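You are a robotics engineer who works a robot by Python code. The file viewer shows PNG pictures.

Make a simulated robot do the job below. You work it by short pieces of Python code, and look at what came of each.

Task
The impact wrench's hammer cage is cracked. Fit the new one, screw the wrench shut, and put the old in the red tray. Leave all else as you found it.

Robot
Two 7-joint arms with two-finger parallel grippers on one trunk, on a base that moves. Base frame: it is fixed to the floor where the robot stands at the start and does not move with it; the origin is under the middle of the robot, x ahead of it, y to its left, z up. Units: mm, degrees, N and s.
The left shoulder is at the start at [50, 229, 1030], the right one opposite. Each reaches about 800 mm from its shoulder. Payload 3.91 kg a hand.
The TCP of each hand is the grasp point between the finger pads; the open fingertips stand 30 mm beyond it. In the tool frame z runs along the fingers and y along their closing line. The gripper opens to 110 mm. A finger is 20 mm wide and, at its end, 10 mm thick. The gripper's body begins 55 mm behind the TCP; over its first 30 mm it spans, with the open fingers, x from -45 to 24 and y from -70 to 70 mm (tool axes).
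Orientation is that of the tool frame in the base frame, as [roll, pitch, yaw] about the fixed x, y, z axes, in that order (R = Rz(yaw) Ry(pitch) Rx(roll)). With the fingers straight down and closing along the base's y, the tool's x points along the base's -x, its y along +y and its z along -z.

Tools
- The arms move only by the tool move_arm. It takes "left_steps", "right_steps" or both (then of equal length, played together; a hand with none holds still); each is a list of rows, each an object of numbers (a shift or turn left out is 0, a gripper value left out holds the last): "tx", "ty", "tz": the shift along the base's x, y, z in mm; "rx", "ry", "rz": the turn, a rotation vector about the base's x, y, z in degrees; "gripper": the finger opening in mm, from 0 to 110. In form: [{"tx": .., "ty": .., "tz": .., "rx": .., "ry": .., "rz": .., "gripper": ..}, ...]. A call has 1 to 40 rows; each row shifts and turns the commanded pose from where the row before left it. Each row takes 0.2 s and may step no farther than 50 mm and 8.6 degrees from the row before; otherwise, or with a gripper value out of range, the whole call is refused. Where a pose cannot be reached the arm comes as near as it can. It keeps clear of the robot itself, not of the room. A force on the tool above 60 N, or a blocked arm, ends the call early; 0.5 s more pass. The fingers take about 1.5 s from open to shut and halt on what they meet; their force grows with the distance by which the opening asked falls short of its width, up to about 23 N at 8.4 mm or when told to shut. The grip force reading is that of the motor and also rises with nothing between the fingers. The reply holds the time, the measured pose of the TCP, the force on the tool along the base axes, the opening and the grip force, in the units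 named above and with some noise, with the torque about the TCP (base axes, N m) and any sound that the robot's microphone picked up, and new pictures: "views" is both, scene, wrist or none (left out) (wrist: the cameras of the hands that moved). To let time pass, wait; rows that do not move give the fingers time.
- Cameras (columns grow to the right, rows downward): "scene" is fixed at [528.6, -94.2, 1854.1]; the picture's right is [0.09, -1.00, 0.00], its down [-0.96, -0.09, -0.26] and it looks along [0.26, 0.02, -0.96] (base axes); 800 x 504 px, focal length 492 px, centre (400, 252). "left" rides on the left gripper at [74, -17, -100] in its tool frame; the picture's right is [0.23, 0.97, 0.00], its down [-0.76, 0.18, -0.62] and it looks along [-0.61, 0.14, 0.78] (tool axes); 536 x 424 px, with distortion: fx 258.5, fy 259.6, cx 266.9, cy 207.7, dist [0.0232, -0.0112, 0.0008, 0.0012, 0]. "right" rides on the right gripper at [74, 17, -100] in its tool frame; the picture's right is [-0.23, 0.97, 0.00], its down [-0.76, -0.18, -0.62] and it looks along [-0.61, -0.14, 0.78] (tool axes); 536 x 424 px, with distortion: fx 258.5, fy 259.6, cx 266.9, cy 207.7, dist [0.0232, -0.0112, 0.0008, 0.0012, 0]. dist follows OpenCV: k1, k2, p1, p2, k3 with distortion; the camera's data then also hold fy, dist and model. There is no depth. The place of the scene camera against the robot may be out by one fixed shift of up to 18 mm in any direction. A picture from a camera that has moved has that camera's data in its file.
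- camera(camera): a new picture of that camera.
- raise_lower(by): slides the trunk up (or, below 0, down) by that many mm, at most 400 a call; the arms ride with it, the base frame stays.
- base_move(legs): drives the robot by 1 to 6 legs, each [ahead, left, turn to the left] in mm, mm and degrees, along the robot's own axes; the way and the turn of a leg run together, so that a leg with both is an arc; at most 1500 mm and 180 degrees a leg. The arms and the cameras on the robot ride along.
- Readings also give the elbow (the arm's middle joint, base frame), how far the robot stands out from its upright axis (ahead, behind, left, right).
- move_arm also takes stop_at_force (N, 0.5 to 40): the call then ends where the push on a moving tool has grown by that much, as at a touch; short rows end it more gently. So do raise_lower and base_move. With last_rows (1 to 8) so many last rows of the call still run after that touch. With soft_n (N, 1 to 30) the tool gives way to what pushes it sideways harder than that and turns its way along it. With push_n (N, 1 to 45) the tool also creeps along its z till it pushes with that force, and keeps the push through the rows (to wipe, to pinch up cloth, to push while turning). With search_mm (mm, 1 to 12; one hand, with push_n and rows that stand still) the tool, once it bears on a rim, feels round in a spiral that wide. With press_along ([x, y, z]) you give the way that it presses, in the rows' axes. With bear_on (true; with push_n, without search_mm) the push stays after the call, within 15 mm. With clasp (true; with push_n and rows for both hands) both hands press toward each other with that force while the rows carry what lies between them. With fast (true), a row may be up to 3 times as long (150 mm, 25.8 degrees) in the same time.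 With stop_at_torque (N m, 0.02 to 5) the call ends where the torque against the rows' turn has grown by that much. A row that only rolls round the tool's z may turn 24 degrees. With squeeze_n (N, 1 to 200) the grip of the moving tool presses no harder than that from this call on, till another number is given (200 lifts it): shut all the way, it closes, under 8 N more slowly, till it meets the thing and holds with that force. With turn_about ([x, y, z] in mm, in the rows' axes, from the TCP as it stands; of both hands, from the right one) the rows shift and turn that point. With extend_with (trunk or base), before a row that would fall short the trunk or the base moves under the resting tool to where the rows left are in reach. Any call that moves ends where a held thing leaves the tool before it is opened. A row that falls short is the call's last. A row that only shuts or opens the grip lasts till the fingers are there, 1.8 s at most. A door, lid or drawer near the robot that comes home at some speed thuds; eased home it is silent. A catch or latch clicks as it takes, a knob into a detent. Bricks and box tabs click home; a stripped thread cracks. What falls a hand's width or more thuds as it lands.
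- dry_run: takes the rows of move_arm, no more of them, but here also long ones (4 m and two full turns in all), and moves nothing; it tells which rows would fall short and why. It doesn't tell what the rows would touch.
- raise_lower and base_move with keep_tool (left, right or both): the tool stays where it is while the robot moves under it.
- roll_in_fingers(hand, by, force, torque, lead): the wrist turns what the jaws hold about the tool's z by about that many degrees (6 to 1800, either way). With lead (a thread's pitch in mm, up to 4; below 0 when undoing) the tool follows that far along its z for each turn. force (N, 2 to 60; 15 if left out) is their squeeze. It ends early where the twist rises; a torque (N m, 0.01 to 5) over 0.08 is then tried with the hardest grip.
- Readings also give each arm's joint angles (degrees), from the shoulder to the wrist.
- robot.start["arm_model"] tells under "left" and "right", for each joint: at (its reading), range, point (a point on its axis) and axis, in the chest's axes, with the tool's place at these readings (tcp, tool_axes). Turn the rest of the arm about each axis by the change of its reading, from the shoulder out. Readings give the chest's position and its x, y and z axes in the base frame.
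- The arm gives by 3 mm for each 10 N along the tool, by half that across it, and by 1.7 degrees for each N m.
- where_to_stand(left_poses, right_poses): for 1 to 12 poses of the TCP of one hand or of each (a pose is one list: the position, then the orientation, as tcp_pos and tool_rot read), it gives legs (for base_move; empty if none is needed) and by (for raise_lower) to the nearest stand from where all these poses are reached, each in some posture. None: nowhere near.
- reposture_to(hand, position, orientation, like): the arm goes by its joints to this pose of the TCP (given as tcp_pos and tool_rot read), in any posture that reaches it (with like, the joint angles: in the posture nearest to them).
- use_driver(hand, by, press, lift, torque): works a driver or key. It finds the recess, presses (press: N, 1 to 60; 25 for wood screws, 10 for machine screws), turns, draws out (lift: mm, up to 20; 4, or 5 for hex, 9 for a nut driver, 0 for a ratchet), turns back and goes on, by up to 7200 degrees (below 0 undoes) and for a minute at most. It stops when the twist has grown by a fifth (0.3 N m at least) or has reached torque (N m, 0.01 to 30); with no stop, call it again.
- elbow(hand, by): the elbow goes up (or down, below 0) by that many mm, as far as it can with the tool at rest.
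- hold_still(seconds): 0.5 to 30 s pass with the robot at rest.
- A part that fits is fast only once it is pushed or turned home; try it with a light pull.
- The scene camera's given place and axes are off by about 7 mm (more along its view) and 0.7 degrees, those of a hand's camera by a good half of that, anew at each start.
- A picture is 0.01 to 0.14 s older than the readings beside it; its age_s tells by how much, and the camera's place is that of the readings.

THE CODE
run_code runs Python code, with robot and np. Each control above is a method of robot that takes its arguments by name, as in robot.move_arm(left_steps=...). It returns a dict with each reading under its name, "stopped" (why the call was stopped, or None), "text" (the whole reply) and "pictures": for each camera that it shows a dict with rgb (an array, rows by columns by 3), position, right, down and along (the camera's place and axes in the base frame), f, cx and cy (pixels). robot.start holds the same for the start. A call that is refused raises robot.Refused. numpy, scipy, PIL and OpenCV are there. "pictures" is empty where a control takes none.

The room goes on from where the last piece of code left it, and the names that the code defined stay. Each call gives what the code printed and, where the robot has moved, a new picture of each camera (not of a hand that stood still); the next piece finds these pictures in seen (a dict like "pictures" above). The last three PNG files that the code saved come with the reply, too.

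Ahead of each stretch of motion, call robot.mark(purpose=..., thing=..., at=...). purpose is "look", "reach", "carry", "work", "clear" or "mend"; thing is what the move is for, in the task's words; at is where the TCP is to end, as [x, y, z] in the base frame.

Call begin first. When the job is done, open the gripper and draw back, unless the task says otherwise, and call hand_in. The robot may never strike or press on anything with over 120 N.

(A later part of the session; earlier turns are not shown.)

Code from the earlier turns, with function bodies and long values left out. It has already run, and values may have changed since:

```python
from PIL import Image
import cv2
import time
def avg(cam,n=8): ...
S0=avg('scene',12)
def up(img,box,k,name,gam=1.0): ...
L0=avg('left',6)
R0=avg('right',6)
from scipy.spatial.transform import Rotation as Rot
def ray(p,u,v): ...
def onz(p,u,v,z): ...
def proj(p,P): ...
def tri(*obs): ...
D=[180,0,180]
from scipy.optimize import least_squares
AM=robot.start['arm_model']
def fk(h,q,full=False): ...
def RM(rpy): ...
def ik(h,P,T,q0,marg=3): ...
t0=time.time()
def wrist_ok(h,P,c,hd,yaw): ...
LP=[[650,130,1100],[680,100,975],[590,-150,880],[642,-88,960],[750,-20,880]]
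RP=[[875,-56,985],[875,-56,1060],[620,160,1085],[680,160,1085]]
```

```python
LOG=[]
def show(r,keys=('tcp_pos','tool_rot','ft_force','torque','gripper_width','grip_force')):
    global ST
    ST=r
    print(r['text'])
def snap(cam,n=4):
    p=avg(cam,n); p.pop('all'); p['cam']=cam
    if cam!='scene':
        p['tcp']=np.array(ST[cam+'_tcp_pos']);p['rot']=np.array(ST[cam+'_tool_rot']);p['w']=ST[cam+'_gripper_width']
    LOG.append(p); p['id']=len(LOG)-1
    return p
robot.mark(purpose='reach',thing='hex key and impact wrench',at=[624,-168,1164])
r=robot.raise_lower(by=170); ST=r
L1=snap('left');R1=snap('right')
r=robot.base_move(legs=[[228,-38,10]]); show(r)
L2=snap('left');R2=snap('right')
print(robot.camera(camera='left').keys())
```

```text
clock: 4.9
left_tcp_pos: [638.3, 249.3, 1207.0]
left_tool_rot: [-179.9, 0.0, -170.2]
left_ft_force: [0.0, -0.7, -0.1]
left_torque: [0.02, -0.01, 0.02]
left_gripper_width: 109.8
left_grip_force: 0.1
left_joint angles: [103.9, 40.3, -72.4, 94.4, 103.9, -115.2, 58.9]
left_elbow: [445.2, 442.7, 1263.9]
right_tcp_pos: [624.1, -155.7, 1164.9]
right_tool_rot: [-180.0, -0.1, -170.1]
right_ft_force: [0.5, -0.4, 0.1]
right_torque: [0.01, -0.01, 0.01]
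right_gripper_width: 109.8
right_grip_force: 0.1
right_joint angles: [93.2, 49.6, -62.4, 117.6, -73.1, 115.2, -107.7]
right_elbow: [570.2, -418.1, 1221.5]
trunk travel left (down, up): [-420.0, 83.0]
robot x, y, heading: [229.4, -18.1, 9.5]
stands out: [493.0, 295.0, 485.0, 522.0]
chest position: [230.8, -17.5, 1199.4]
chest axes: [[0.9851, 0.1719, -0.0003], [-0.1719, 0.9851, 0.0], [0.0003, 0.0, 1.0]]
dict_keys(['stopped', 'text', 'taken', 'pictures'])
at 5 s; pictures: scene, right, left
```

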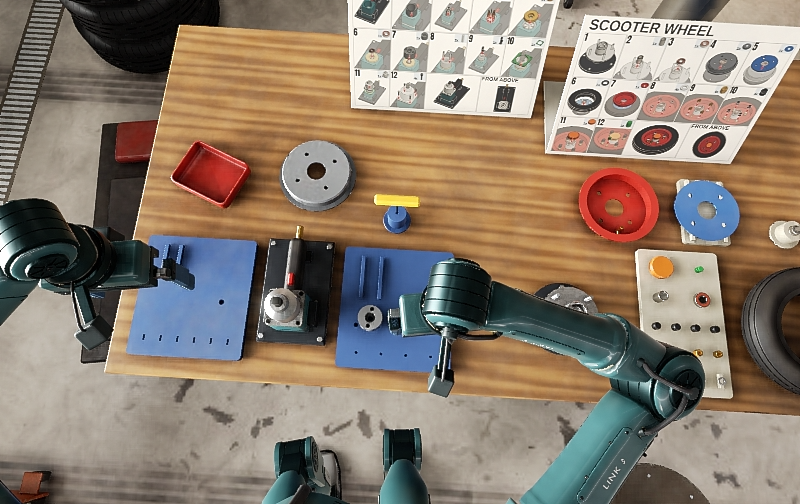

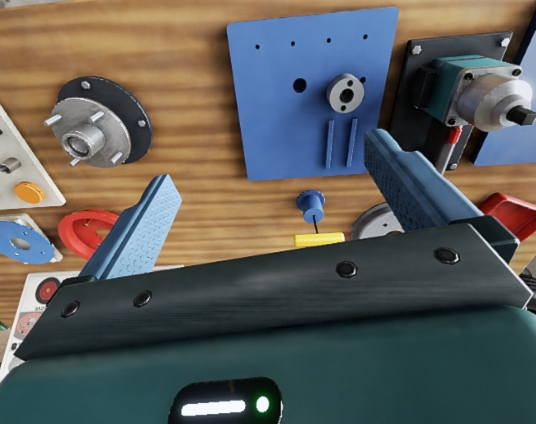

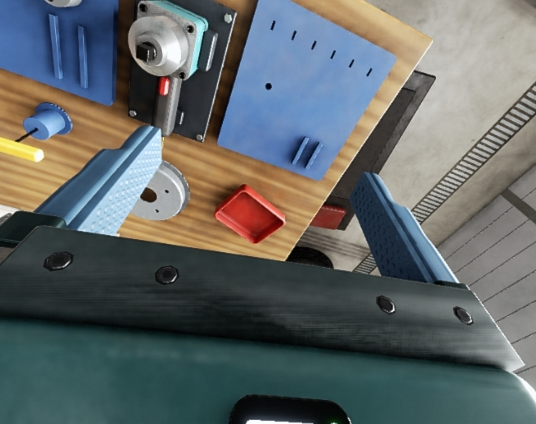

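```python
def upg(p,box,k,name,gam=0.8,step=10,pts=None):
    # enlarged crop with pixel-index ticks
    img=p['rgb'] if isinstance(p,dict) else p
    x0,y0,x1,y1=box
    a=np.clip(img[y0:y1,x0:x1].astype(np.float32),0,255);a=255*(a/255)**gam
    a=np.ascontiguousarray(np.clip(cv2.resize(a,None,fx=k,fy=k,interpolation=cv2.INTER_CUBIC),0,255).astype(np.uint8))
    for x in range((x0//step+1)*step,x1,step):
        X=int((x-x0+.5)*k);cv2.line(a,(X,0),(X,8),(255,255,0),1)
        if x%(2*step)==0: cv2.putText(a,str(x),(X-14,22),0,0.45,(255,255,0),1)
    for y in range((y0//step+1)*step,y1,step):
        Y=int((y-y0+.5)*k);cv2.line(a,(0,Y),(8,Y),(255,255,0),1)
        if y%(2*step)==0: cv2.putText(a,str(y),(10,Y+5),0,0.45,(255,255,0),1)
    if pts is not None:
        for u,v in np.atleast_2d(pts):
            cv2.circle(a,(int(round((u-x0+.5)*k)),int(round((v-y0+.5)*k))),2,(255,0,255),-1)
    if name: Image.fromarray(a).save(name)
    return a
upg(R2,(220,0,536,260),4,'a.png');upg(L2,(0,0,300,200),5,'b.png');upg(R2,(400,20,536,180),8,'c.png')
```

```text
at 5 s; pictures: a.png, b.png, c.png
```

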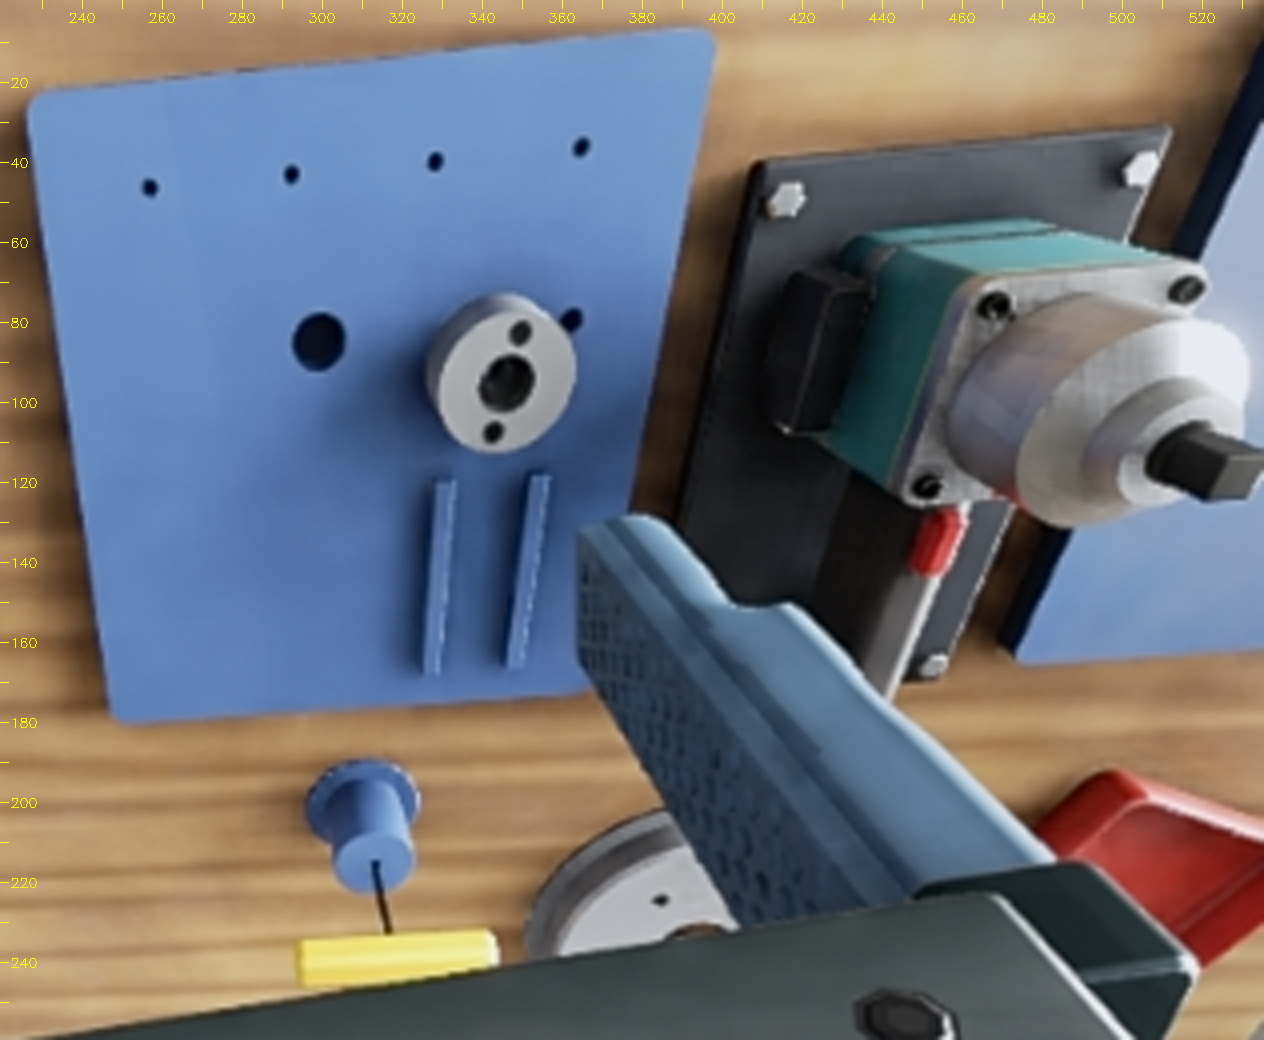

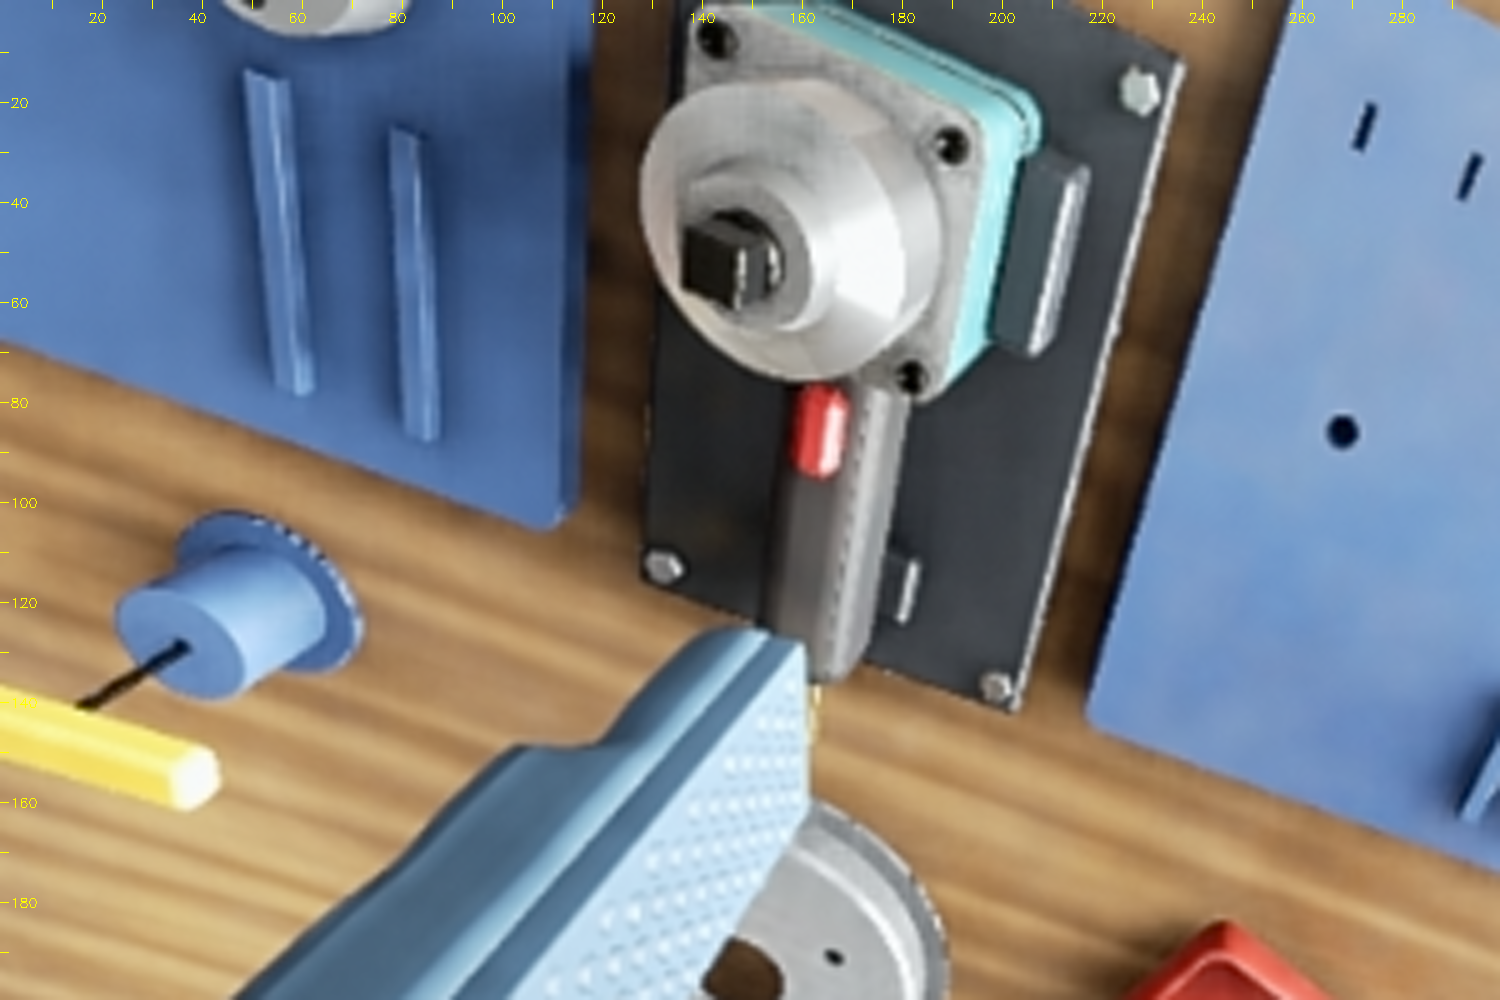

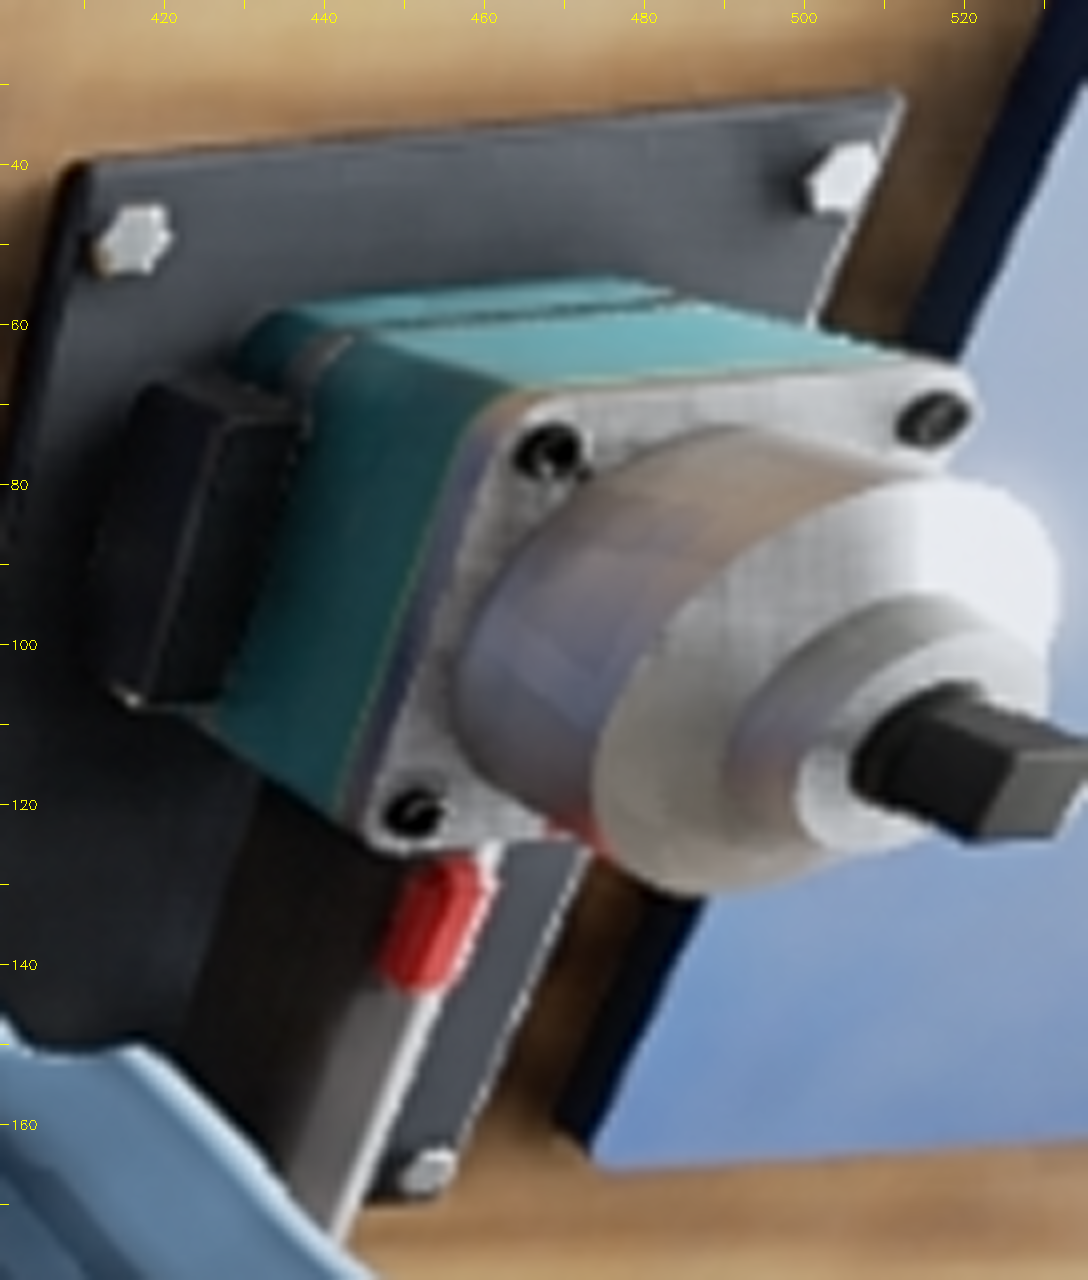

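```python
ps=[robot.camera(camera='left')['pictures']['left'] for i in range(6)]
np.set_printoptions(precision=4,suppress=True)
for p in ps: print(p['position'],p['along'],p['right'])
np.set_printoptions(precision=1,suppress=True)
print(tri((R2,467.9,76),(L2,143,7.8)),tri((R2,516,72),(L2,189.8,28.7)))
print(tri((R2,504.8,41.8),(L2,227.6,17.6)),tri((R2,453,165.7),(L2,198.8,136.8)))
print('keyhole',tri((R2,313.3,215),(L2,36.5,128.8)),'keyend',tri((R2,343,237),(L2,38.5,155)),'anvil',tri((R2,529,118),(L2,142,52.5)))
upg(L1,(0,0,536,300),3,'a.png');upg(R1,(0,0,536,300),3,'b.png')
a=upg(L2,(130,110,190,180),10,None);b=upg(L2,(335,155,395,225),10,None)
c=upg(R2,(140,160,200,230),10,None);d=upg(R2,(350,115,410,185),10,None)
Image.fromarray(np.vstack([np.hstack([a,b]),np.hstack([c,d])])).save('c.png')
```

```text
[ 567.9  219.8 1308. ] [ 0.5732  0.2395 -0.7836] [-0.3896  0.921  -0.0034]
[ 567.9  219.8 1308. ] [ 0.5732  0.2395 -0.7836] [-0.3896  0.921  -0.0034]
[ 567.9  219.8 1308. ] [ 0.5732  0.2395 -0.7836] [-0.3896  0.921  -0.0034]
[ 567.9  219.8 1308. ] [ 0.5732  0.2395 -0.7836] [-0.3896  0.921  -0.0034]
[ 567.9  219.8 1308. ] [ 0.5732  0.2395 -0.7836] [-0.3896  0.921  -0.0034]
[ 567.9  219.8 1308. ] [ 0.5732  0.2395 -0.7836] [-0.3896  0.921  -0.0034]
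(array([633.8,  85.7, 919.7]), [1.55, 1.55]) (array([632.5, 141.1, 919.2]), [1.74, 1.74])
(array([611.5, 172.8, 839.9]), [2.62, 2.62]) (array([805.8, 176.9, 839.3]), [1.81, 1.81])
keyhole (array([881.3, -78.7, 875.7]), [0.62, 0.62]) keyend (array([880.2, -35.9, 940.2]), [0.02, 0.02]) anvil (array([659.8, 114.4, 993.7]), [1.16, 1.16])
at 5 s; pictures: a.png, b.png, c.png
```

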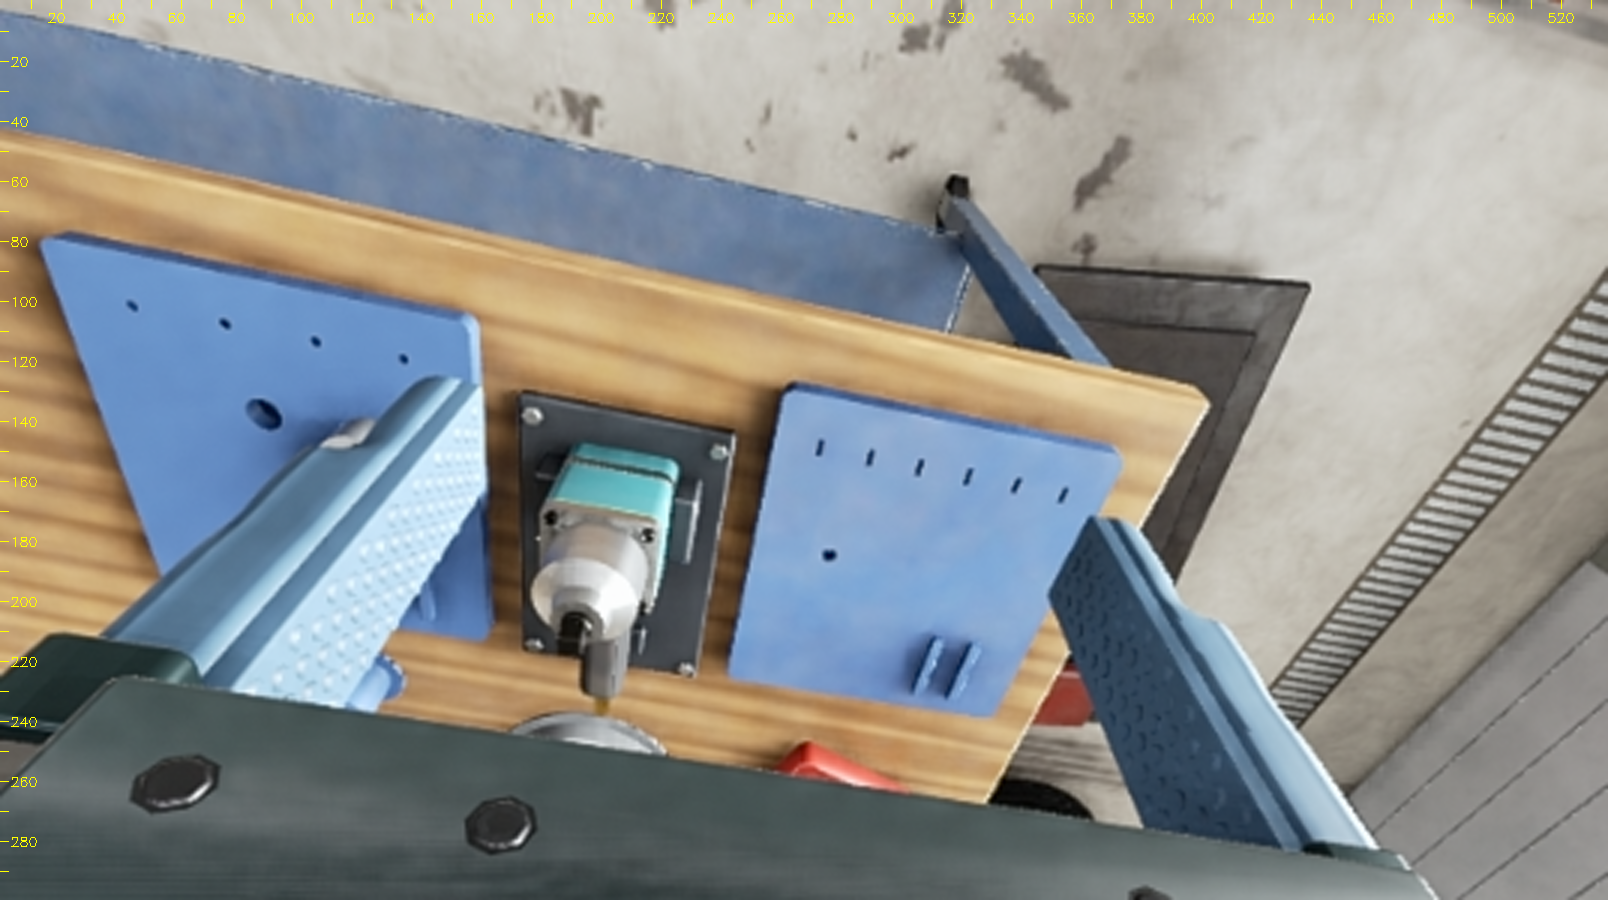

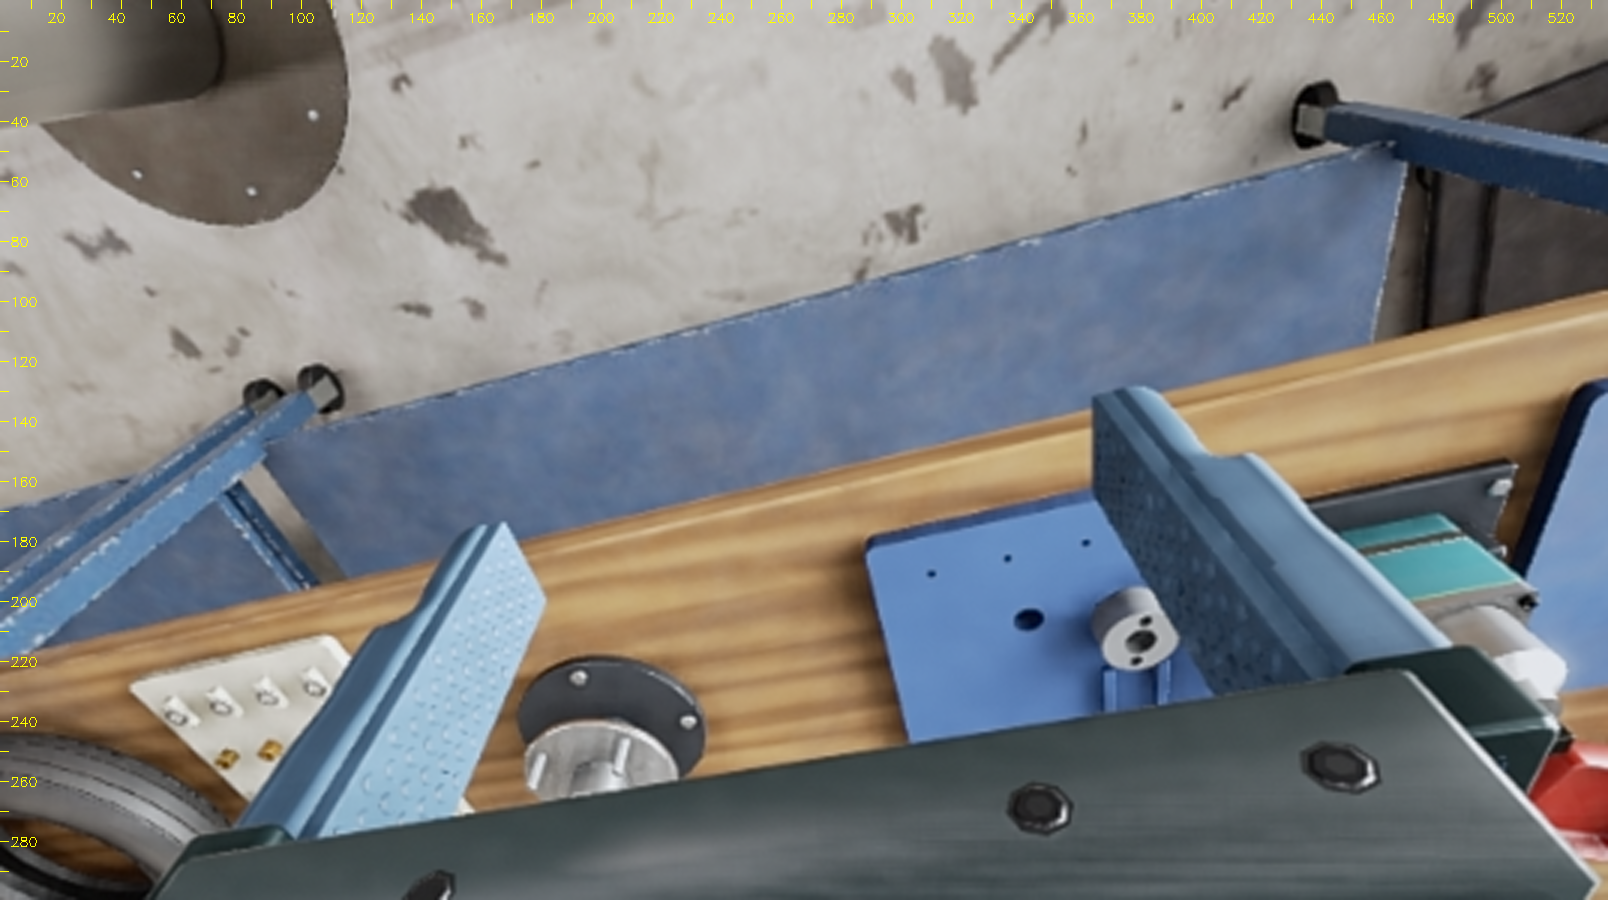

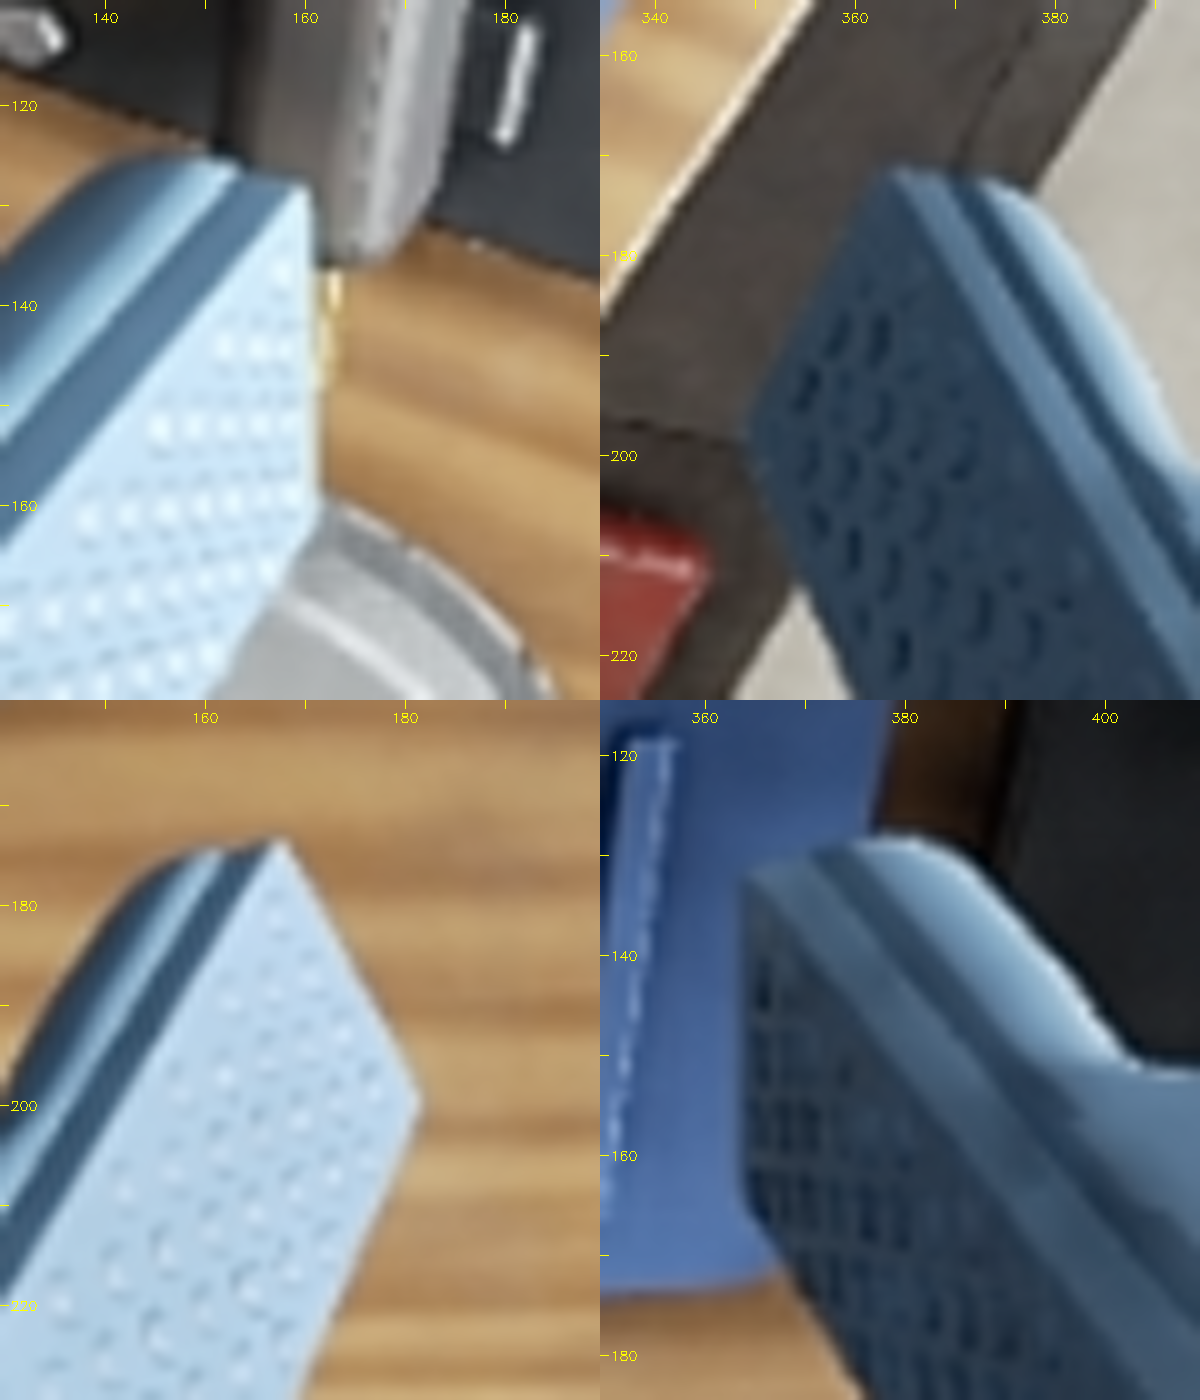

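```python
for p,h in((L0,'left'),(R0,'right')):
    p['cam']=h;p['tcp']=np.array(robot.start[h+'_tcp_pos']);p['rot']=np.array(robot.start[h+'_tool_rot']);p['w']=109.8;LOG.append(p);p['id']=len(LOG)-1
S0['cam']='scene';LOG.append(S0);S0['id']=len(LOG)-1
def Rc(p):
    M=np.c_[p['right'],p['down'],p['along']];U,_,V=np.linalg.svd(M);return U@V
def mount(h):
    ts=[];rs=[]
    for p in LOG:
        if p['cam']==h:
            T=RM(p['rot']);ts.append(T.T@(p['position']-p['tcp']));rs.append(T.T@Rc(p))
    return np.mean(ts,0),Rot.from_matrix(rs).mean().as_matrix(),np.array(ts)
MT={h:mount(h)[:2] for h in('left','right')}
print(mount('left')[2],mount('right')[2])
def blob(p,u,v,r,dark=True):
    g=p['rgb'].astype(float).max(2) if dark else -p['rgb'].astype(float).min(2)
    for it in range(3):
        R=int(np.ceil(r+2));x0=int(round(u));y0=int(round(v))
        if x0-R<0 or y0-R<0 or x0+R>=g.shape[1] or y0+R>=g.shape[0]: return None
        w=g[y0-R:y0+R+1,x0-R:x0+R+1];Y,X=np.mgrid[y0-R:y0+R+1,x0-R:x0+R+1]
        d=np.hypot(X-u,Y-v);bg=np.median(w[(d>r)&(d<=r+2)]);lo=w[d<=r].min()
        if bg-lo<15: return None
        m=np.clip(((bg-w)/(bg-lo)-0.2)/0.5,0,1)*(d<=r)
        u=(m*X).sum()/m.sum();v=(m*Y).sum()/m.sum()
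    return u,v
OBS={} # (view id,name)->(u,v,sigma)
def ob(p,n,u,v,r=None,s=0.3,dark=True):
    if r:
        b=blob(p,u,v,r,dark)
        if b is None: print('no blob',p['id'],n);return
        u,v=b
    OBS[(p['id'],n)]=(u,v,s)
for n,(u,v) in dict(H1=(355.5,352),H2=(380.3,353.5),H3=(405,355),H4=(430,356.3),LH=(220.8,301.5),SL1=(227,341.5),SL2=(210.2,340.5),SL3=(193.4,339.5),SL4=(176.7,338.5),SL5=(159.9,337.5),SL6=(143.3,336.3)).items(): ob(S0,n,u,v,3.8)
ob(S0,'BIG',401.7,327.2,7);ob(S0,'P1',355.3,324.3,2.6,.4)
for n,(u,v) in dict(B1=(259.9,335.2),B2=(319,338.8),B4=(272.5,242.5)).items(): ob(S0,n,u,v,4,.6,False)
for n,(u,v) in dict(sNR=(297.3,322.5),sNL=(267.3,320.7),sFR=(300.5,293),CA=(367.3,325.3),CB=(371.5,308.5)).items(): ob(S0,n,u,v,3.2,.5)
ob(S0,'KH',396.4,212.8,None,.7)
for n,(u,v) in dict(H1=(365,36.3),H2=(328.3,39.8),H3=(292.5,43),H4=(257,46.3)).items(): ob(R2,n,u,v,4)
ob(R2,'BIG',299.3,85,10,.5)
for n,(u,v) in dict(sNR=(467.9,76),sNL=(516,72),sFR=(451,121)).items(): ob(R2,n,u,v,None,.7)
ob(R2,'CA',349.7,82.5,4.3);ob(R2,'CB',343,107.3,4.3);ob(R2,'KH',313.3,215,None,.6)
ob(R2,'B1',504.8,41.8,None,.7);ob(R2,'B2',416.6,49,None,.7);ob(R2,'B4',453,165.7,None,.7)
for n,(u,v) in dict(H2=(361.5,180.5),H3=(335.5,185.6),H4=(310,190.7)).items(): ob(R1,n,u,v,3)
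ob(R1,'BIG',342.5,206,7,.6);ob(R1,'CA',381.6,206.5,3,.5);ob(R1,'CB',378.3,219.8,3,.5);ob(R1,'B1',499.5,161.5,None,.7)
for n,(u,v) in dict(H1=(134,119),H2=(105,113.3),H3=(74.5,107.5),H4=(43.7,101.3),LH=(276,184.5),SL1=(273,148.5),SL2=(289.5,152),SL3=(306,155),SL4=(322,158.3),SL5=(338,161.3),SL6=(353.8,164.3)).items(): ob(L1,n,u,v,4)
for n,(u,v) in dict(B1=(239.2,150),B2=(176.8,137.8),B4=(228.7,222.5),sNR=(183.3,172.2),sNL=(215.7,178)).items(): ob(L1,n,u,v,None,.7)
ob(L2,'LH',268,86,5)
for n,(u,v) in dict(SL1=(272.5,25),SL2=(293.5,35),SL3=(314,45),SL4=(333,54),SL5=(352,63),SL6=(369,72)).items(): ob(L2,n,u,v,6.5)
for n,(u,v) in dict(B1=(227.6,17.6),B4=(198.8,136.8),sNR=(143,7.8),sNL=(189.8,28.7),KH=(36.5,128.8)).items(): ob(L2,n,u,v,None,.7)
for n,(u,v) in dict(LH=(279.2,241.2),SL1=(275.2,201.2),SL2=(297.8,205),SL3=(319.8,208.5),SL4=(340.8,212.2),H2=(41,158.8)).items(): ob(L0,n,u,v,5)
ob(L0,'B1',230.2,202.2,None,.7)
FOB=[('left',(1,-1,109.8),160.3,127.7),('left',(-1,-1,109.8),161.7,161.8),('left',(1,1,109.8),363.3,171.0),('left',(-1,1,109.8),349.2,198),
     ('right',(1,-1,109.8),167.8,173.3),('right',(-1,-1,109.8),181.9,200.2),('right',(1,1,109.8),363.5,131.8),('right',(-1,1,109.8),363.6,165.5)]
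CAL={h:np.zeros(6) for h in('left','right','scene')};LM={};VN={};FP=np.array([10.,30.,0.])
def cor(p,c=None,vn=None):
    c=CAL[p['cam']] if c is None else c
    if vn is None: vn=VN.get(p.get('id'),np.zeros(6))
    R=Rc(p);q=dict(p)
    q['position']=p['position']+R@c[:3]+vn[:3]
    R=Rot.from_rotvec(np.radians(vn[3:])).as_matrix()@R@Rot.from_rotvec(np.radians(c[3:])).as_matrix()
    q['right'],q['down'],q['along']=R.T
    return q
def toolcam(h,c=None):
    p=dict(L0 if h=='left' else R0);t,R=MT[h];p['position']=t;p['right'],p['down'],p['along']=R.T
    return cor(p,c,np.zeros(6))
MATPTS=['H1','H2','H3','H4','LH','P1','P2','SL1','SL2','SL3','SL4','SL5','SL6']
def ba(verbose=True,extra=None):
    global FP
    names=sorted({n for _,n in OBS});views=sorted({i for i,_ in OBS if LOG[i]['cam']!='scene'})
    for n in names:
        if n not in LM:
            o=[(cor(LOG[i]),*OBS[(i,m)][:2]) for i,m in OBS if m==n]
            LM[n]=tri(*o)[0] if len(o)>1 else onz(*o[0],840)
    x0=np.r_[CAL['left'],CAL['right'],CAL['scene'],FP,np.concatenate([LM[n] for n in names]),np.concatenate([VN.get(i,np.zeros(6)) for i in views])]
    byv={}
    for (i,n),o in OBS.items(): byv.setdefault(i,[]).append((names.index(n),*o))
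    byv={i:np.array(v) for i,v in byv.items()}
    nl=len(names);mi=[names.index(n) for n in MATPTS if n in names]
    def unpack(x): return dict(left=x[:6],right=x[6:12],scene=x[12:18]),x[18:21],x[21:21+3*nl].reshape(-1,3),x[21+3*nl:].reshape(-1,6)
    def f(x,det=False):
        C,fp,P,V=unpack(x);res=[];D={}
        for i,a in byv.items():
            p=LOG[i];q=cor(p,C[p['cam']],V[views.index(i)] if i in views else np.zeros(6))
            e=np.atleast_2d(proj(q,P[a[:,0].astype(int)]))-a[:,1:3];D[i]=e;res.append((e/a[:,3:4]).ravel())
        for h in('left','right'):
            q=toolcam(h,C[h]);F=[o for o in FOB if o[0]==h]
            e=proj(q,np.array([[o[1][0]*fp[0],o[1][1]*(o[1][2]/2+fp[2]),fp[1]] for o in F]))-np.array([o[2:] for o in F]);D[h]=e;res.append(e.ravel()/0.5)
            res.append(C[h]/[2.5,2.5,2.5,.35,.35,.35])
        res.append(C['scene']/[12,12,12,.6,.6,.6]);res.append((fp-[10,30,0])/[1,.7,.5])
        res.append((V/[.25,.25,.25,.06,.06,.06]).ravel());res.append((P[mi,2]-P[mi,2].mean())/0.15)
        res.append((P[:,2]-880)/500)
        if extra: res.append(extra({n:P[k] for k,n in enumerate(names)}))
        return D if det else np.concatenate(res)
    r=least_squares(f,x0,loss='soft_l1',f_scale=2,max_nfev=15)
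    C,FP,P,V=unpack(r.x);CAL.update(C)
    for k,n in enumerate(names): LM[n]=P[k]
    for k,i in enumerate(views): VN[i]=V[k]
    sd=np.sqrt(np.diag(np.linalg.pinv(r.jac.T@r.jac)));sC,_,sP,_=unpack(sd)
    if verbose:
        with np.printoptions(precision=2):
            print('cost',round(r.cost,1),'n',len(r.fun),'FP',FP)
            for h in C: print(h,C[h],sC[h])
            for k,n in enumerate(names): print(n,P[k],sP[k])
            D=f(r.x,True)
            for i,a in byv.items():
                bad=[(names[int(a[k,0])],D[i][k]) for k in range(len(a)) if np.abs(D[i][k]).max()>2.5*a[k,3]]
                print('view',i,LOG[i]['cam'],'rms',round(float(np.sqrt((D[i]**2).mean())),2),VN.get(i),bad)
            print('fing',np.abs(D['left']).max().round(2),np.abs(D['right']).max().round(2))
ba()
```

```text
[[  73.2  -18.1 -101.1]
 [  74.4  -17.3 -101. ]
 [  74.   -16.8 -101.1]] [[  74.    16.4 -100.7]
 [  73.2   18.1  -99.7]
 [  73.1   17.4 -100.9]]
cost 740.9 n 257 FP [10.27 29.61  2.25]
left [ 1.92  2.08 -2.48 -0.08  0.32 -0.11] [0.67 0.69 2.03 0.18 0.18 0.12]
right [-0.38  0.9  -3.58  0.17  0.67 -0.07] [0.82 0.74 2.08 0.21 0.25 0.12]
scene [-0.81  0.31  2.54  0.16  0.9  -0.36] [6.11 6.19 3.74 0.36 0.34 0.16]
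B1 [607.37 180.24 840.8 ] [1.97 1.24 3.63]
B2 [609.75  62.06 842.73] [1.93 1.56 4.14]
B4 [799.84 185.24 844.92] [2.81 1.69 3.95]
BIG [ 649.83 -100.83  836.34] [2.06 1.53 5.08]
CA [644.89 -30.9  860.68] [2.24 2.04 6.39]
CB [679.6  -35.75 860.4 ] [2.49 1.88 5.84]
H1 [590.19 -14.73 850.67] [1.7  1.23 3.  ]
H2 [592.17 -63.88 846.6 ] [1.7  1.21 2.98]
H3 [ 593.03 -113.49  848.68] [1.72 1.28 3.06]
H4 [ 594.43 -162.43  849.4 ] [1.74 1.43 3.13]
KH [873.98 -68.75 884.59] [3.82 2.02 5.04]
LH [662.82 268.71 850.67] [2.06 1.39 3.02]
P1 [642.51   7.06 845.74] [ 3.23 24.58  6.82]
SL1 [585.71 241.93 850.3 ] [1.78 1.18 3.01]
SL2 [584.49 275.1  850.34] [1.8  1.31 3.03]
SL3 [583.35 308.21 851.24] [1.8  1.45 2.99]
SL4 [582.5  341.47 851.25] [1.82 1.61 2.99]
SL5 [580.42 371.11 861.44] [1.9  2.23 5.  ]
SL6 [579.81 404.87 858.61] [1.93 2.29 4.38]
sFR [696.23 115.45 883.66] [ 7.17 12.95 20.19]
sNL [627.84 147.68 924.  ] [1.77 1.12 2.95]
sNR [629.26  92.22 924.65] [1.72 1.09 2.8 ]
view 6 scene rms 1.64 None [('H4', array([-1.05,  0.31])), ('P1', array([-7.74,  0.52])), ('sFR', array([-5.5 , -2.93])), ('KH', array([-0.48,  2.24]))]
view 3 right rms 0.99 [-0.33  0.32  0.08  0.2   0.18  0.08] [('H1', array([ 1.22, -0.17])), ('sFR', array([-3.15, -2.55])), ('KH', array([1.65, 0.78])), ('B1', array([-2.17, -0.08]))]
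view 1 right rms 1.33 [ 0.23 -0.06  0.03 -0.07 -0.12 -0.03] [('H3', array([0.24, 1.25])), ('H4', array([0.52, 1.65])), ('BIG', array([-0.79, -1.63])), ('CA', array([-0.65, -2.79])), ('CB', array([-0.84, -2.34]))]
view 0 left rms 0.54 [-0.12 -0.04  0.22 -0.12  0.01  0.  ] [('SL5', array([-0.23,  1.6 ])), ('SL6', array([-0.06,  0.85]))]
view 2 left rms 1.02 [-0.36  0.3   0.12  0.15  0.49  0.28] [('B1', array([0.7 , 2.94])), ('KH', array([-3.22,  0.15]))]
view 4 left rms 0.58 [ 0.03 -0.05  0.77 -0.03 -0.36 -0.07] [('H2', array([-1.65,  0.04]))]
fing 3.49 1.47
at 5 s; pictures: none, as the robot has not moved
```

```python
import scipy.optimize as so
def least_squares(f,x0,**k):
    if k.get('loss')=='soft_l1':
        x=x0.copy()
        for it in range(7):   # Gauss-Newton with Huber weights
            r=f(x);J=np.empty((len(r),len(x)))
            for j in range(len(x)):
                d=x.copy();d[j]+=1e-4;J[:,j]=(f(d)-r)/1e-4
            w=np.ones(len(r)) if it==0 else np.sqrt(np.minimum(1,2/np.maximum(np.abs(r),1e-9)))
            dx=np.linalg.lstsq(J*w[:,None],-r*w,rcond=None)[0];x=x+dx
            if np.abs(dx).max()<0.02: break
        class O: pass
        o=O();o.x=x;o.fun=f(x);o.jac=J*w[:,None];o.cost=float((o.fun**2).sum()/2);return o
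    return so.least_squares(f,x0,**k)
t0=time.time();ba();print(time.time()-t0)
```

```text
cost 20.4 n 257 FP [ 9.84 29.66  0.36]
left [ 1.73  0.48  5.43 -0.21  0.02  0.26] [0.34 0.57 1.12 0.15 0.11 0.08]
right [ 1.79  0.39  0.45  0.22 -0.16 -0.11] [0.46 0.59 1.14 0.16 0.14 0.1 ]
scene [ 7.79  1.7  12.2   0.31  0.78  0.55] [4.21 5.56 2.45 0.32 0.23 0.11]
B1 [613.69 178.95 830.82] [1.17 0.8  1.92]
B2 [615.48  58.46 832.11] [1.25 1.01 2.55]
B4 [810.14 183.21 830.84] [1.75 1.13 2.6 ]
BIG [ 652.93 -105.99  832.47] [1.28 0.9  2.81]
CA [647.39 -37.66 861.02] [1.16 0.9  2.41]
CB [681.93 -42.46 859.77] [1.28 0.92 2.51]
H1 [595.79 -17.62 832.8 ] [1.05 0.74 1.42]
H2 [596.88 -67.5  832.77] [1.04 0.76 1.41]
H3 [ 597.76 -117.66  832.8 ] [1.08 0.79 1.42]
H4 [ 598.86 -167.79  832.79] [1.11 0.85 1.42]
KH [887.02 -76.53 866.35] [1.97 1.22 2.3 ]
LH [675.14 269.66 832.8 ] [1.16 0.74 1.42]
P1 [650.95 -11.72 832.8 ] [1.34 1.09 1.42]
SL1 [595.68 242.95 832.79] [1.03 0.64 1.42]
SL2 [594.82 277.02 832.81] [1.04 0.68 1.42]
SL3 [594.09 311.1  832.79] [1.05 0.73 1.42]
SL4 [593.54 345.21 832.79] [1.06 0.8  1.42]
SL5 [592.85 379.32 832.79] [1.1  0.86 1.42]
SL6 [592.44 413.37 832.8 ] [1.12 0.93 1.42]
sFR [691.77  91.74 911.91] [1.45 1.62 3.33]
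sNL [634.79 146.31 912.87] [1.04 0.76 1.78]
sNR [635.98  90.45 912.73] [1.03 0.75 1.7 ]
view 6 scene rms 0.17 None []
view 3 right rms 0.13 [-0.05  0.04 -0.02  0.02  0.03  0.01] []
view 1 right rms 0.14 [ 0.02 -0.07  0.02 -0.02 -0.02 -0.03] []
view 0 left rms 0.13 [-0.14 -0.03 -0.13 -0.01  0.1  -0.02] []
view 2 left rms 0.18 [ 0.06  0.19  0.01  0.09 -0.03  0.02] []
view 4 left rms 0.1 [ 0.11 -0.13  0.13 -0.06 -0.06 -0.02] []
fing 0.46 0.49
0.4481983184814453
at 5 s; pictures: none, as the robot has not moved
```

```python
cS,cR,cL=cor(S0),cor(R2),cor(L2)
print('keyend',tri((cR,343,237),(cL,38.5,155),(cS,374.5,199.5)),'other',tri((cR,294,240.5),(cS,419,201.3)))
print('anvil',tri((cR,529,118),(cL,142,52.5)))
for i in range(4):
    r=robot.hold_still(seconds=0.5);p=robot.camera(camera='left')['pictures']['left']
    with np.printoptions(precision=4): print(r['left_tcp_pos'],r['left_tool_rot'],p['position'],p['along'])
ST=r
a=upg(L2,(0,125,60,175),12,None);b=upg(R2,(288,205,348,255),12,None);c=upg(S0,(366,185,426,235),12,None)
Image.fromarray(np.vstack([np.hstack([a,b]),np.hstack([c,c*0])])).save('a.png')
```

```text
keyend (array([886.2, -33. , 932.4]), [0.65, 0.55, 0.85]) other (array([ 890.8, -120.4,  931.4]), [0.23, 0.23])
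anvil (array([662.1, 119.2, 988.7]), [0.14, 0.14])
[638.4, 249.4, 1207.2] [-179.9, 0.0, -170.2] [ 568.   219.9 1308.2] [ 0.5733  0.2397 -0.7835]
[638.4, 249.4, 1207.2] [-179.9, 0.0, -170.2] [ 568.   219.9 1308.2] [ 0.5733  0.2397 -0.7835]
[638.4, 249.4, 1207.2] [-179.9, 0.0, -170.2] [ 568.1  219.9 1308.2] [ 0.5733  0.2397 -0.7835]
[638.4, 249.4, 1207.2] [-179.9, 0.0, -170.2] [ 568.1  219.9 1308.2] [ 0.5733  0.2397 -0.7835]
at 7 s; pictures: scene, a.png
```

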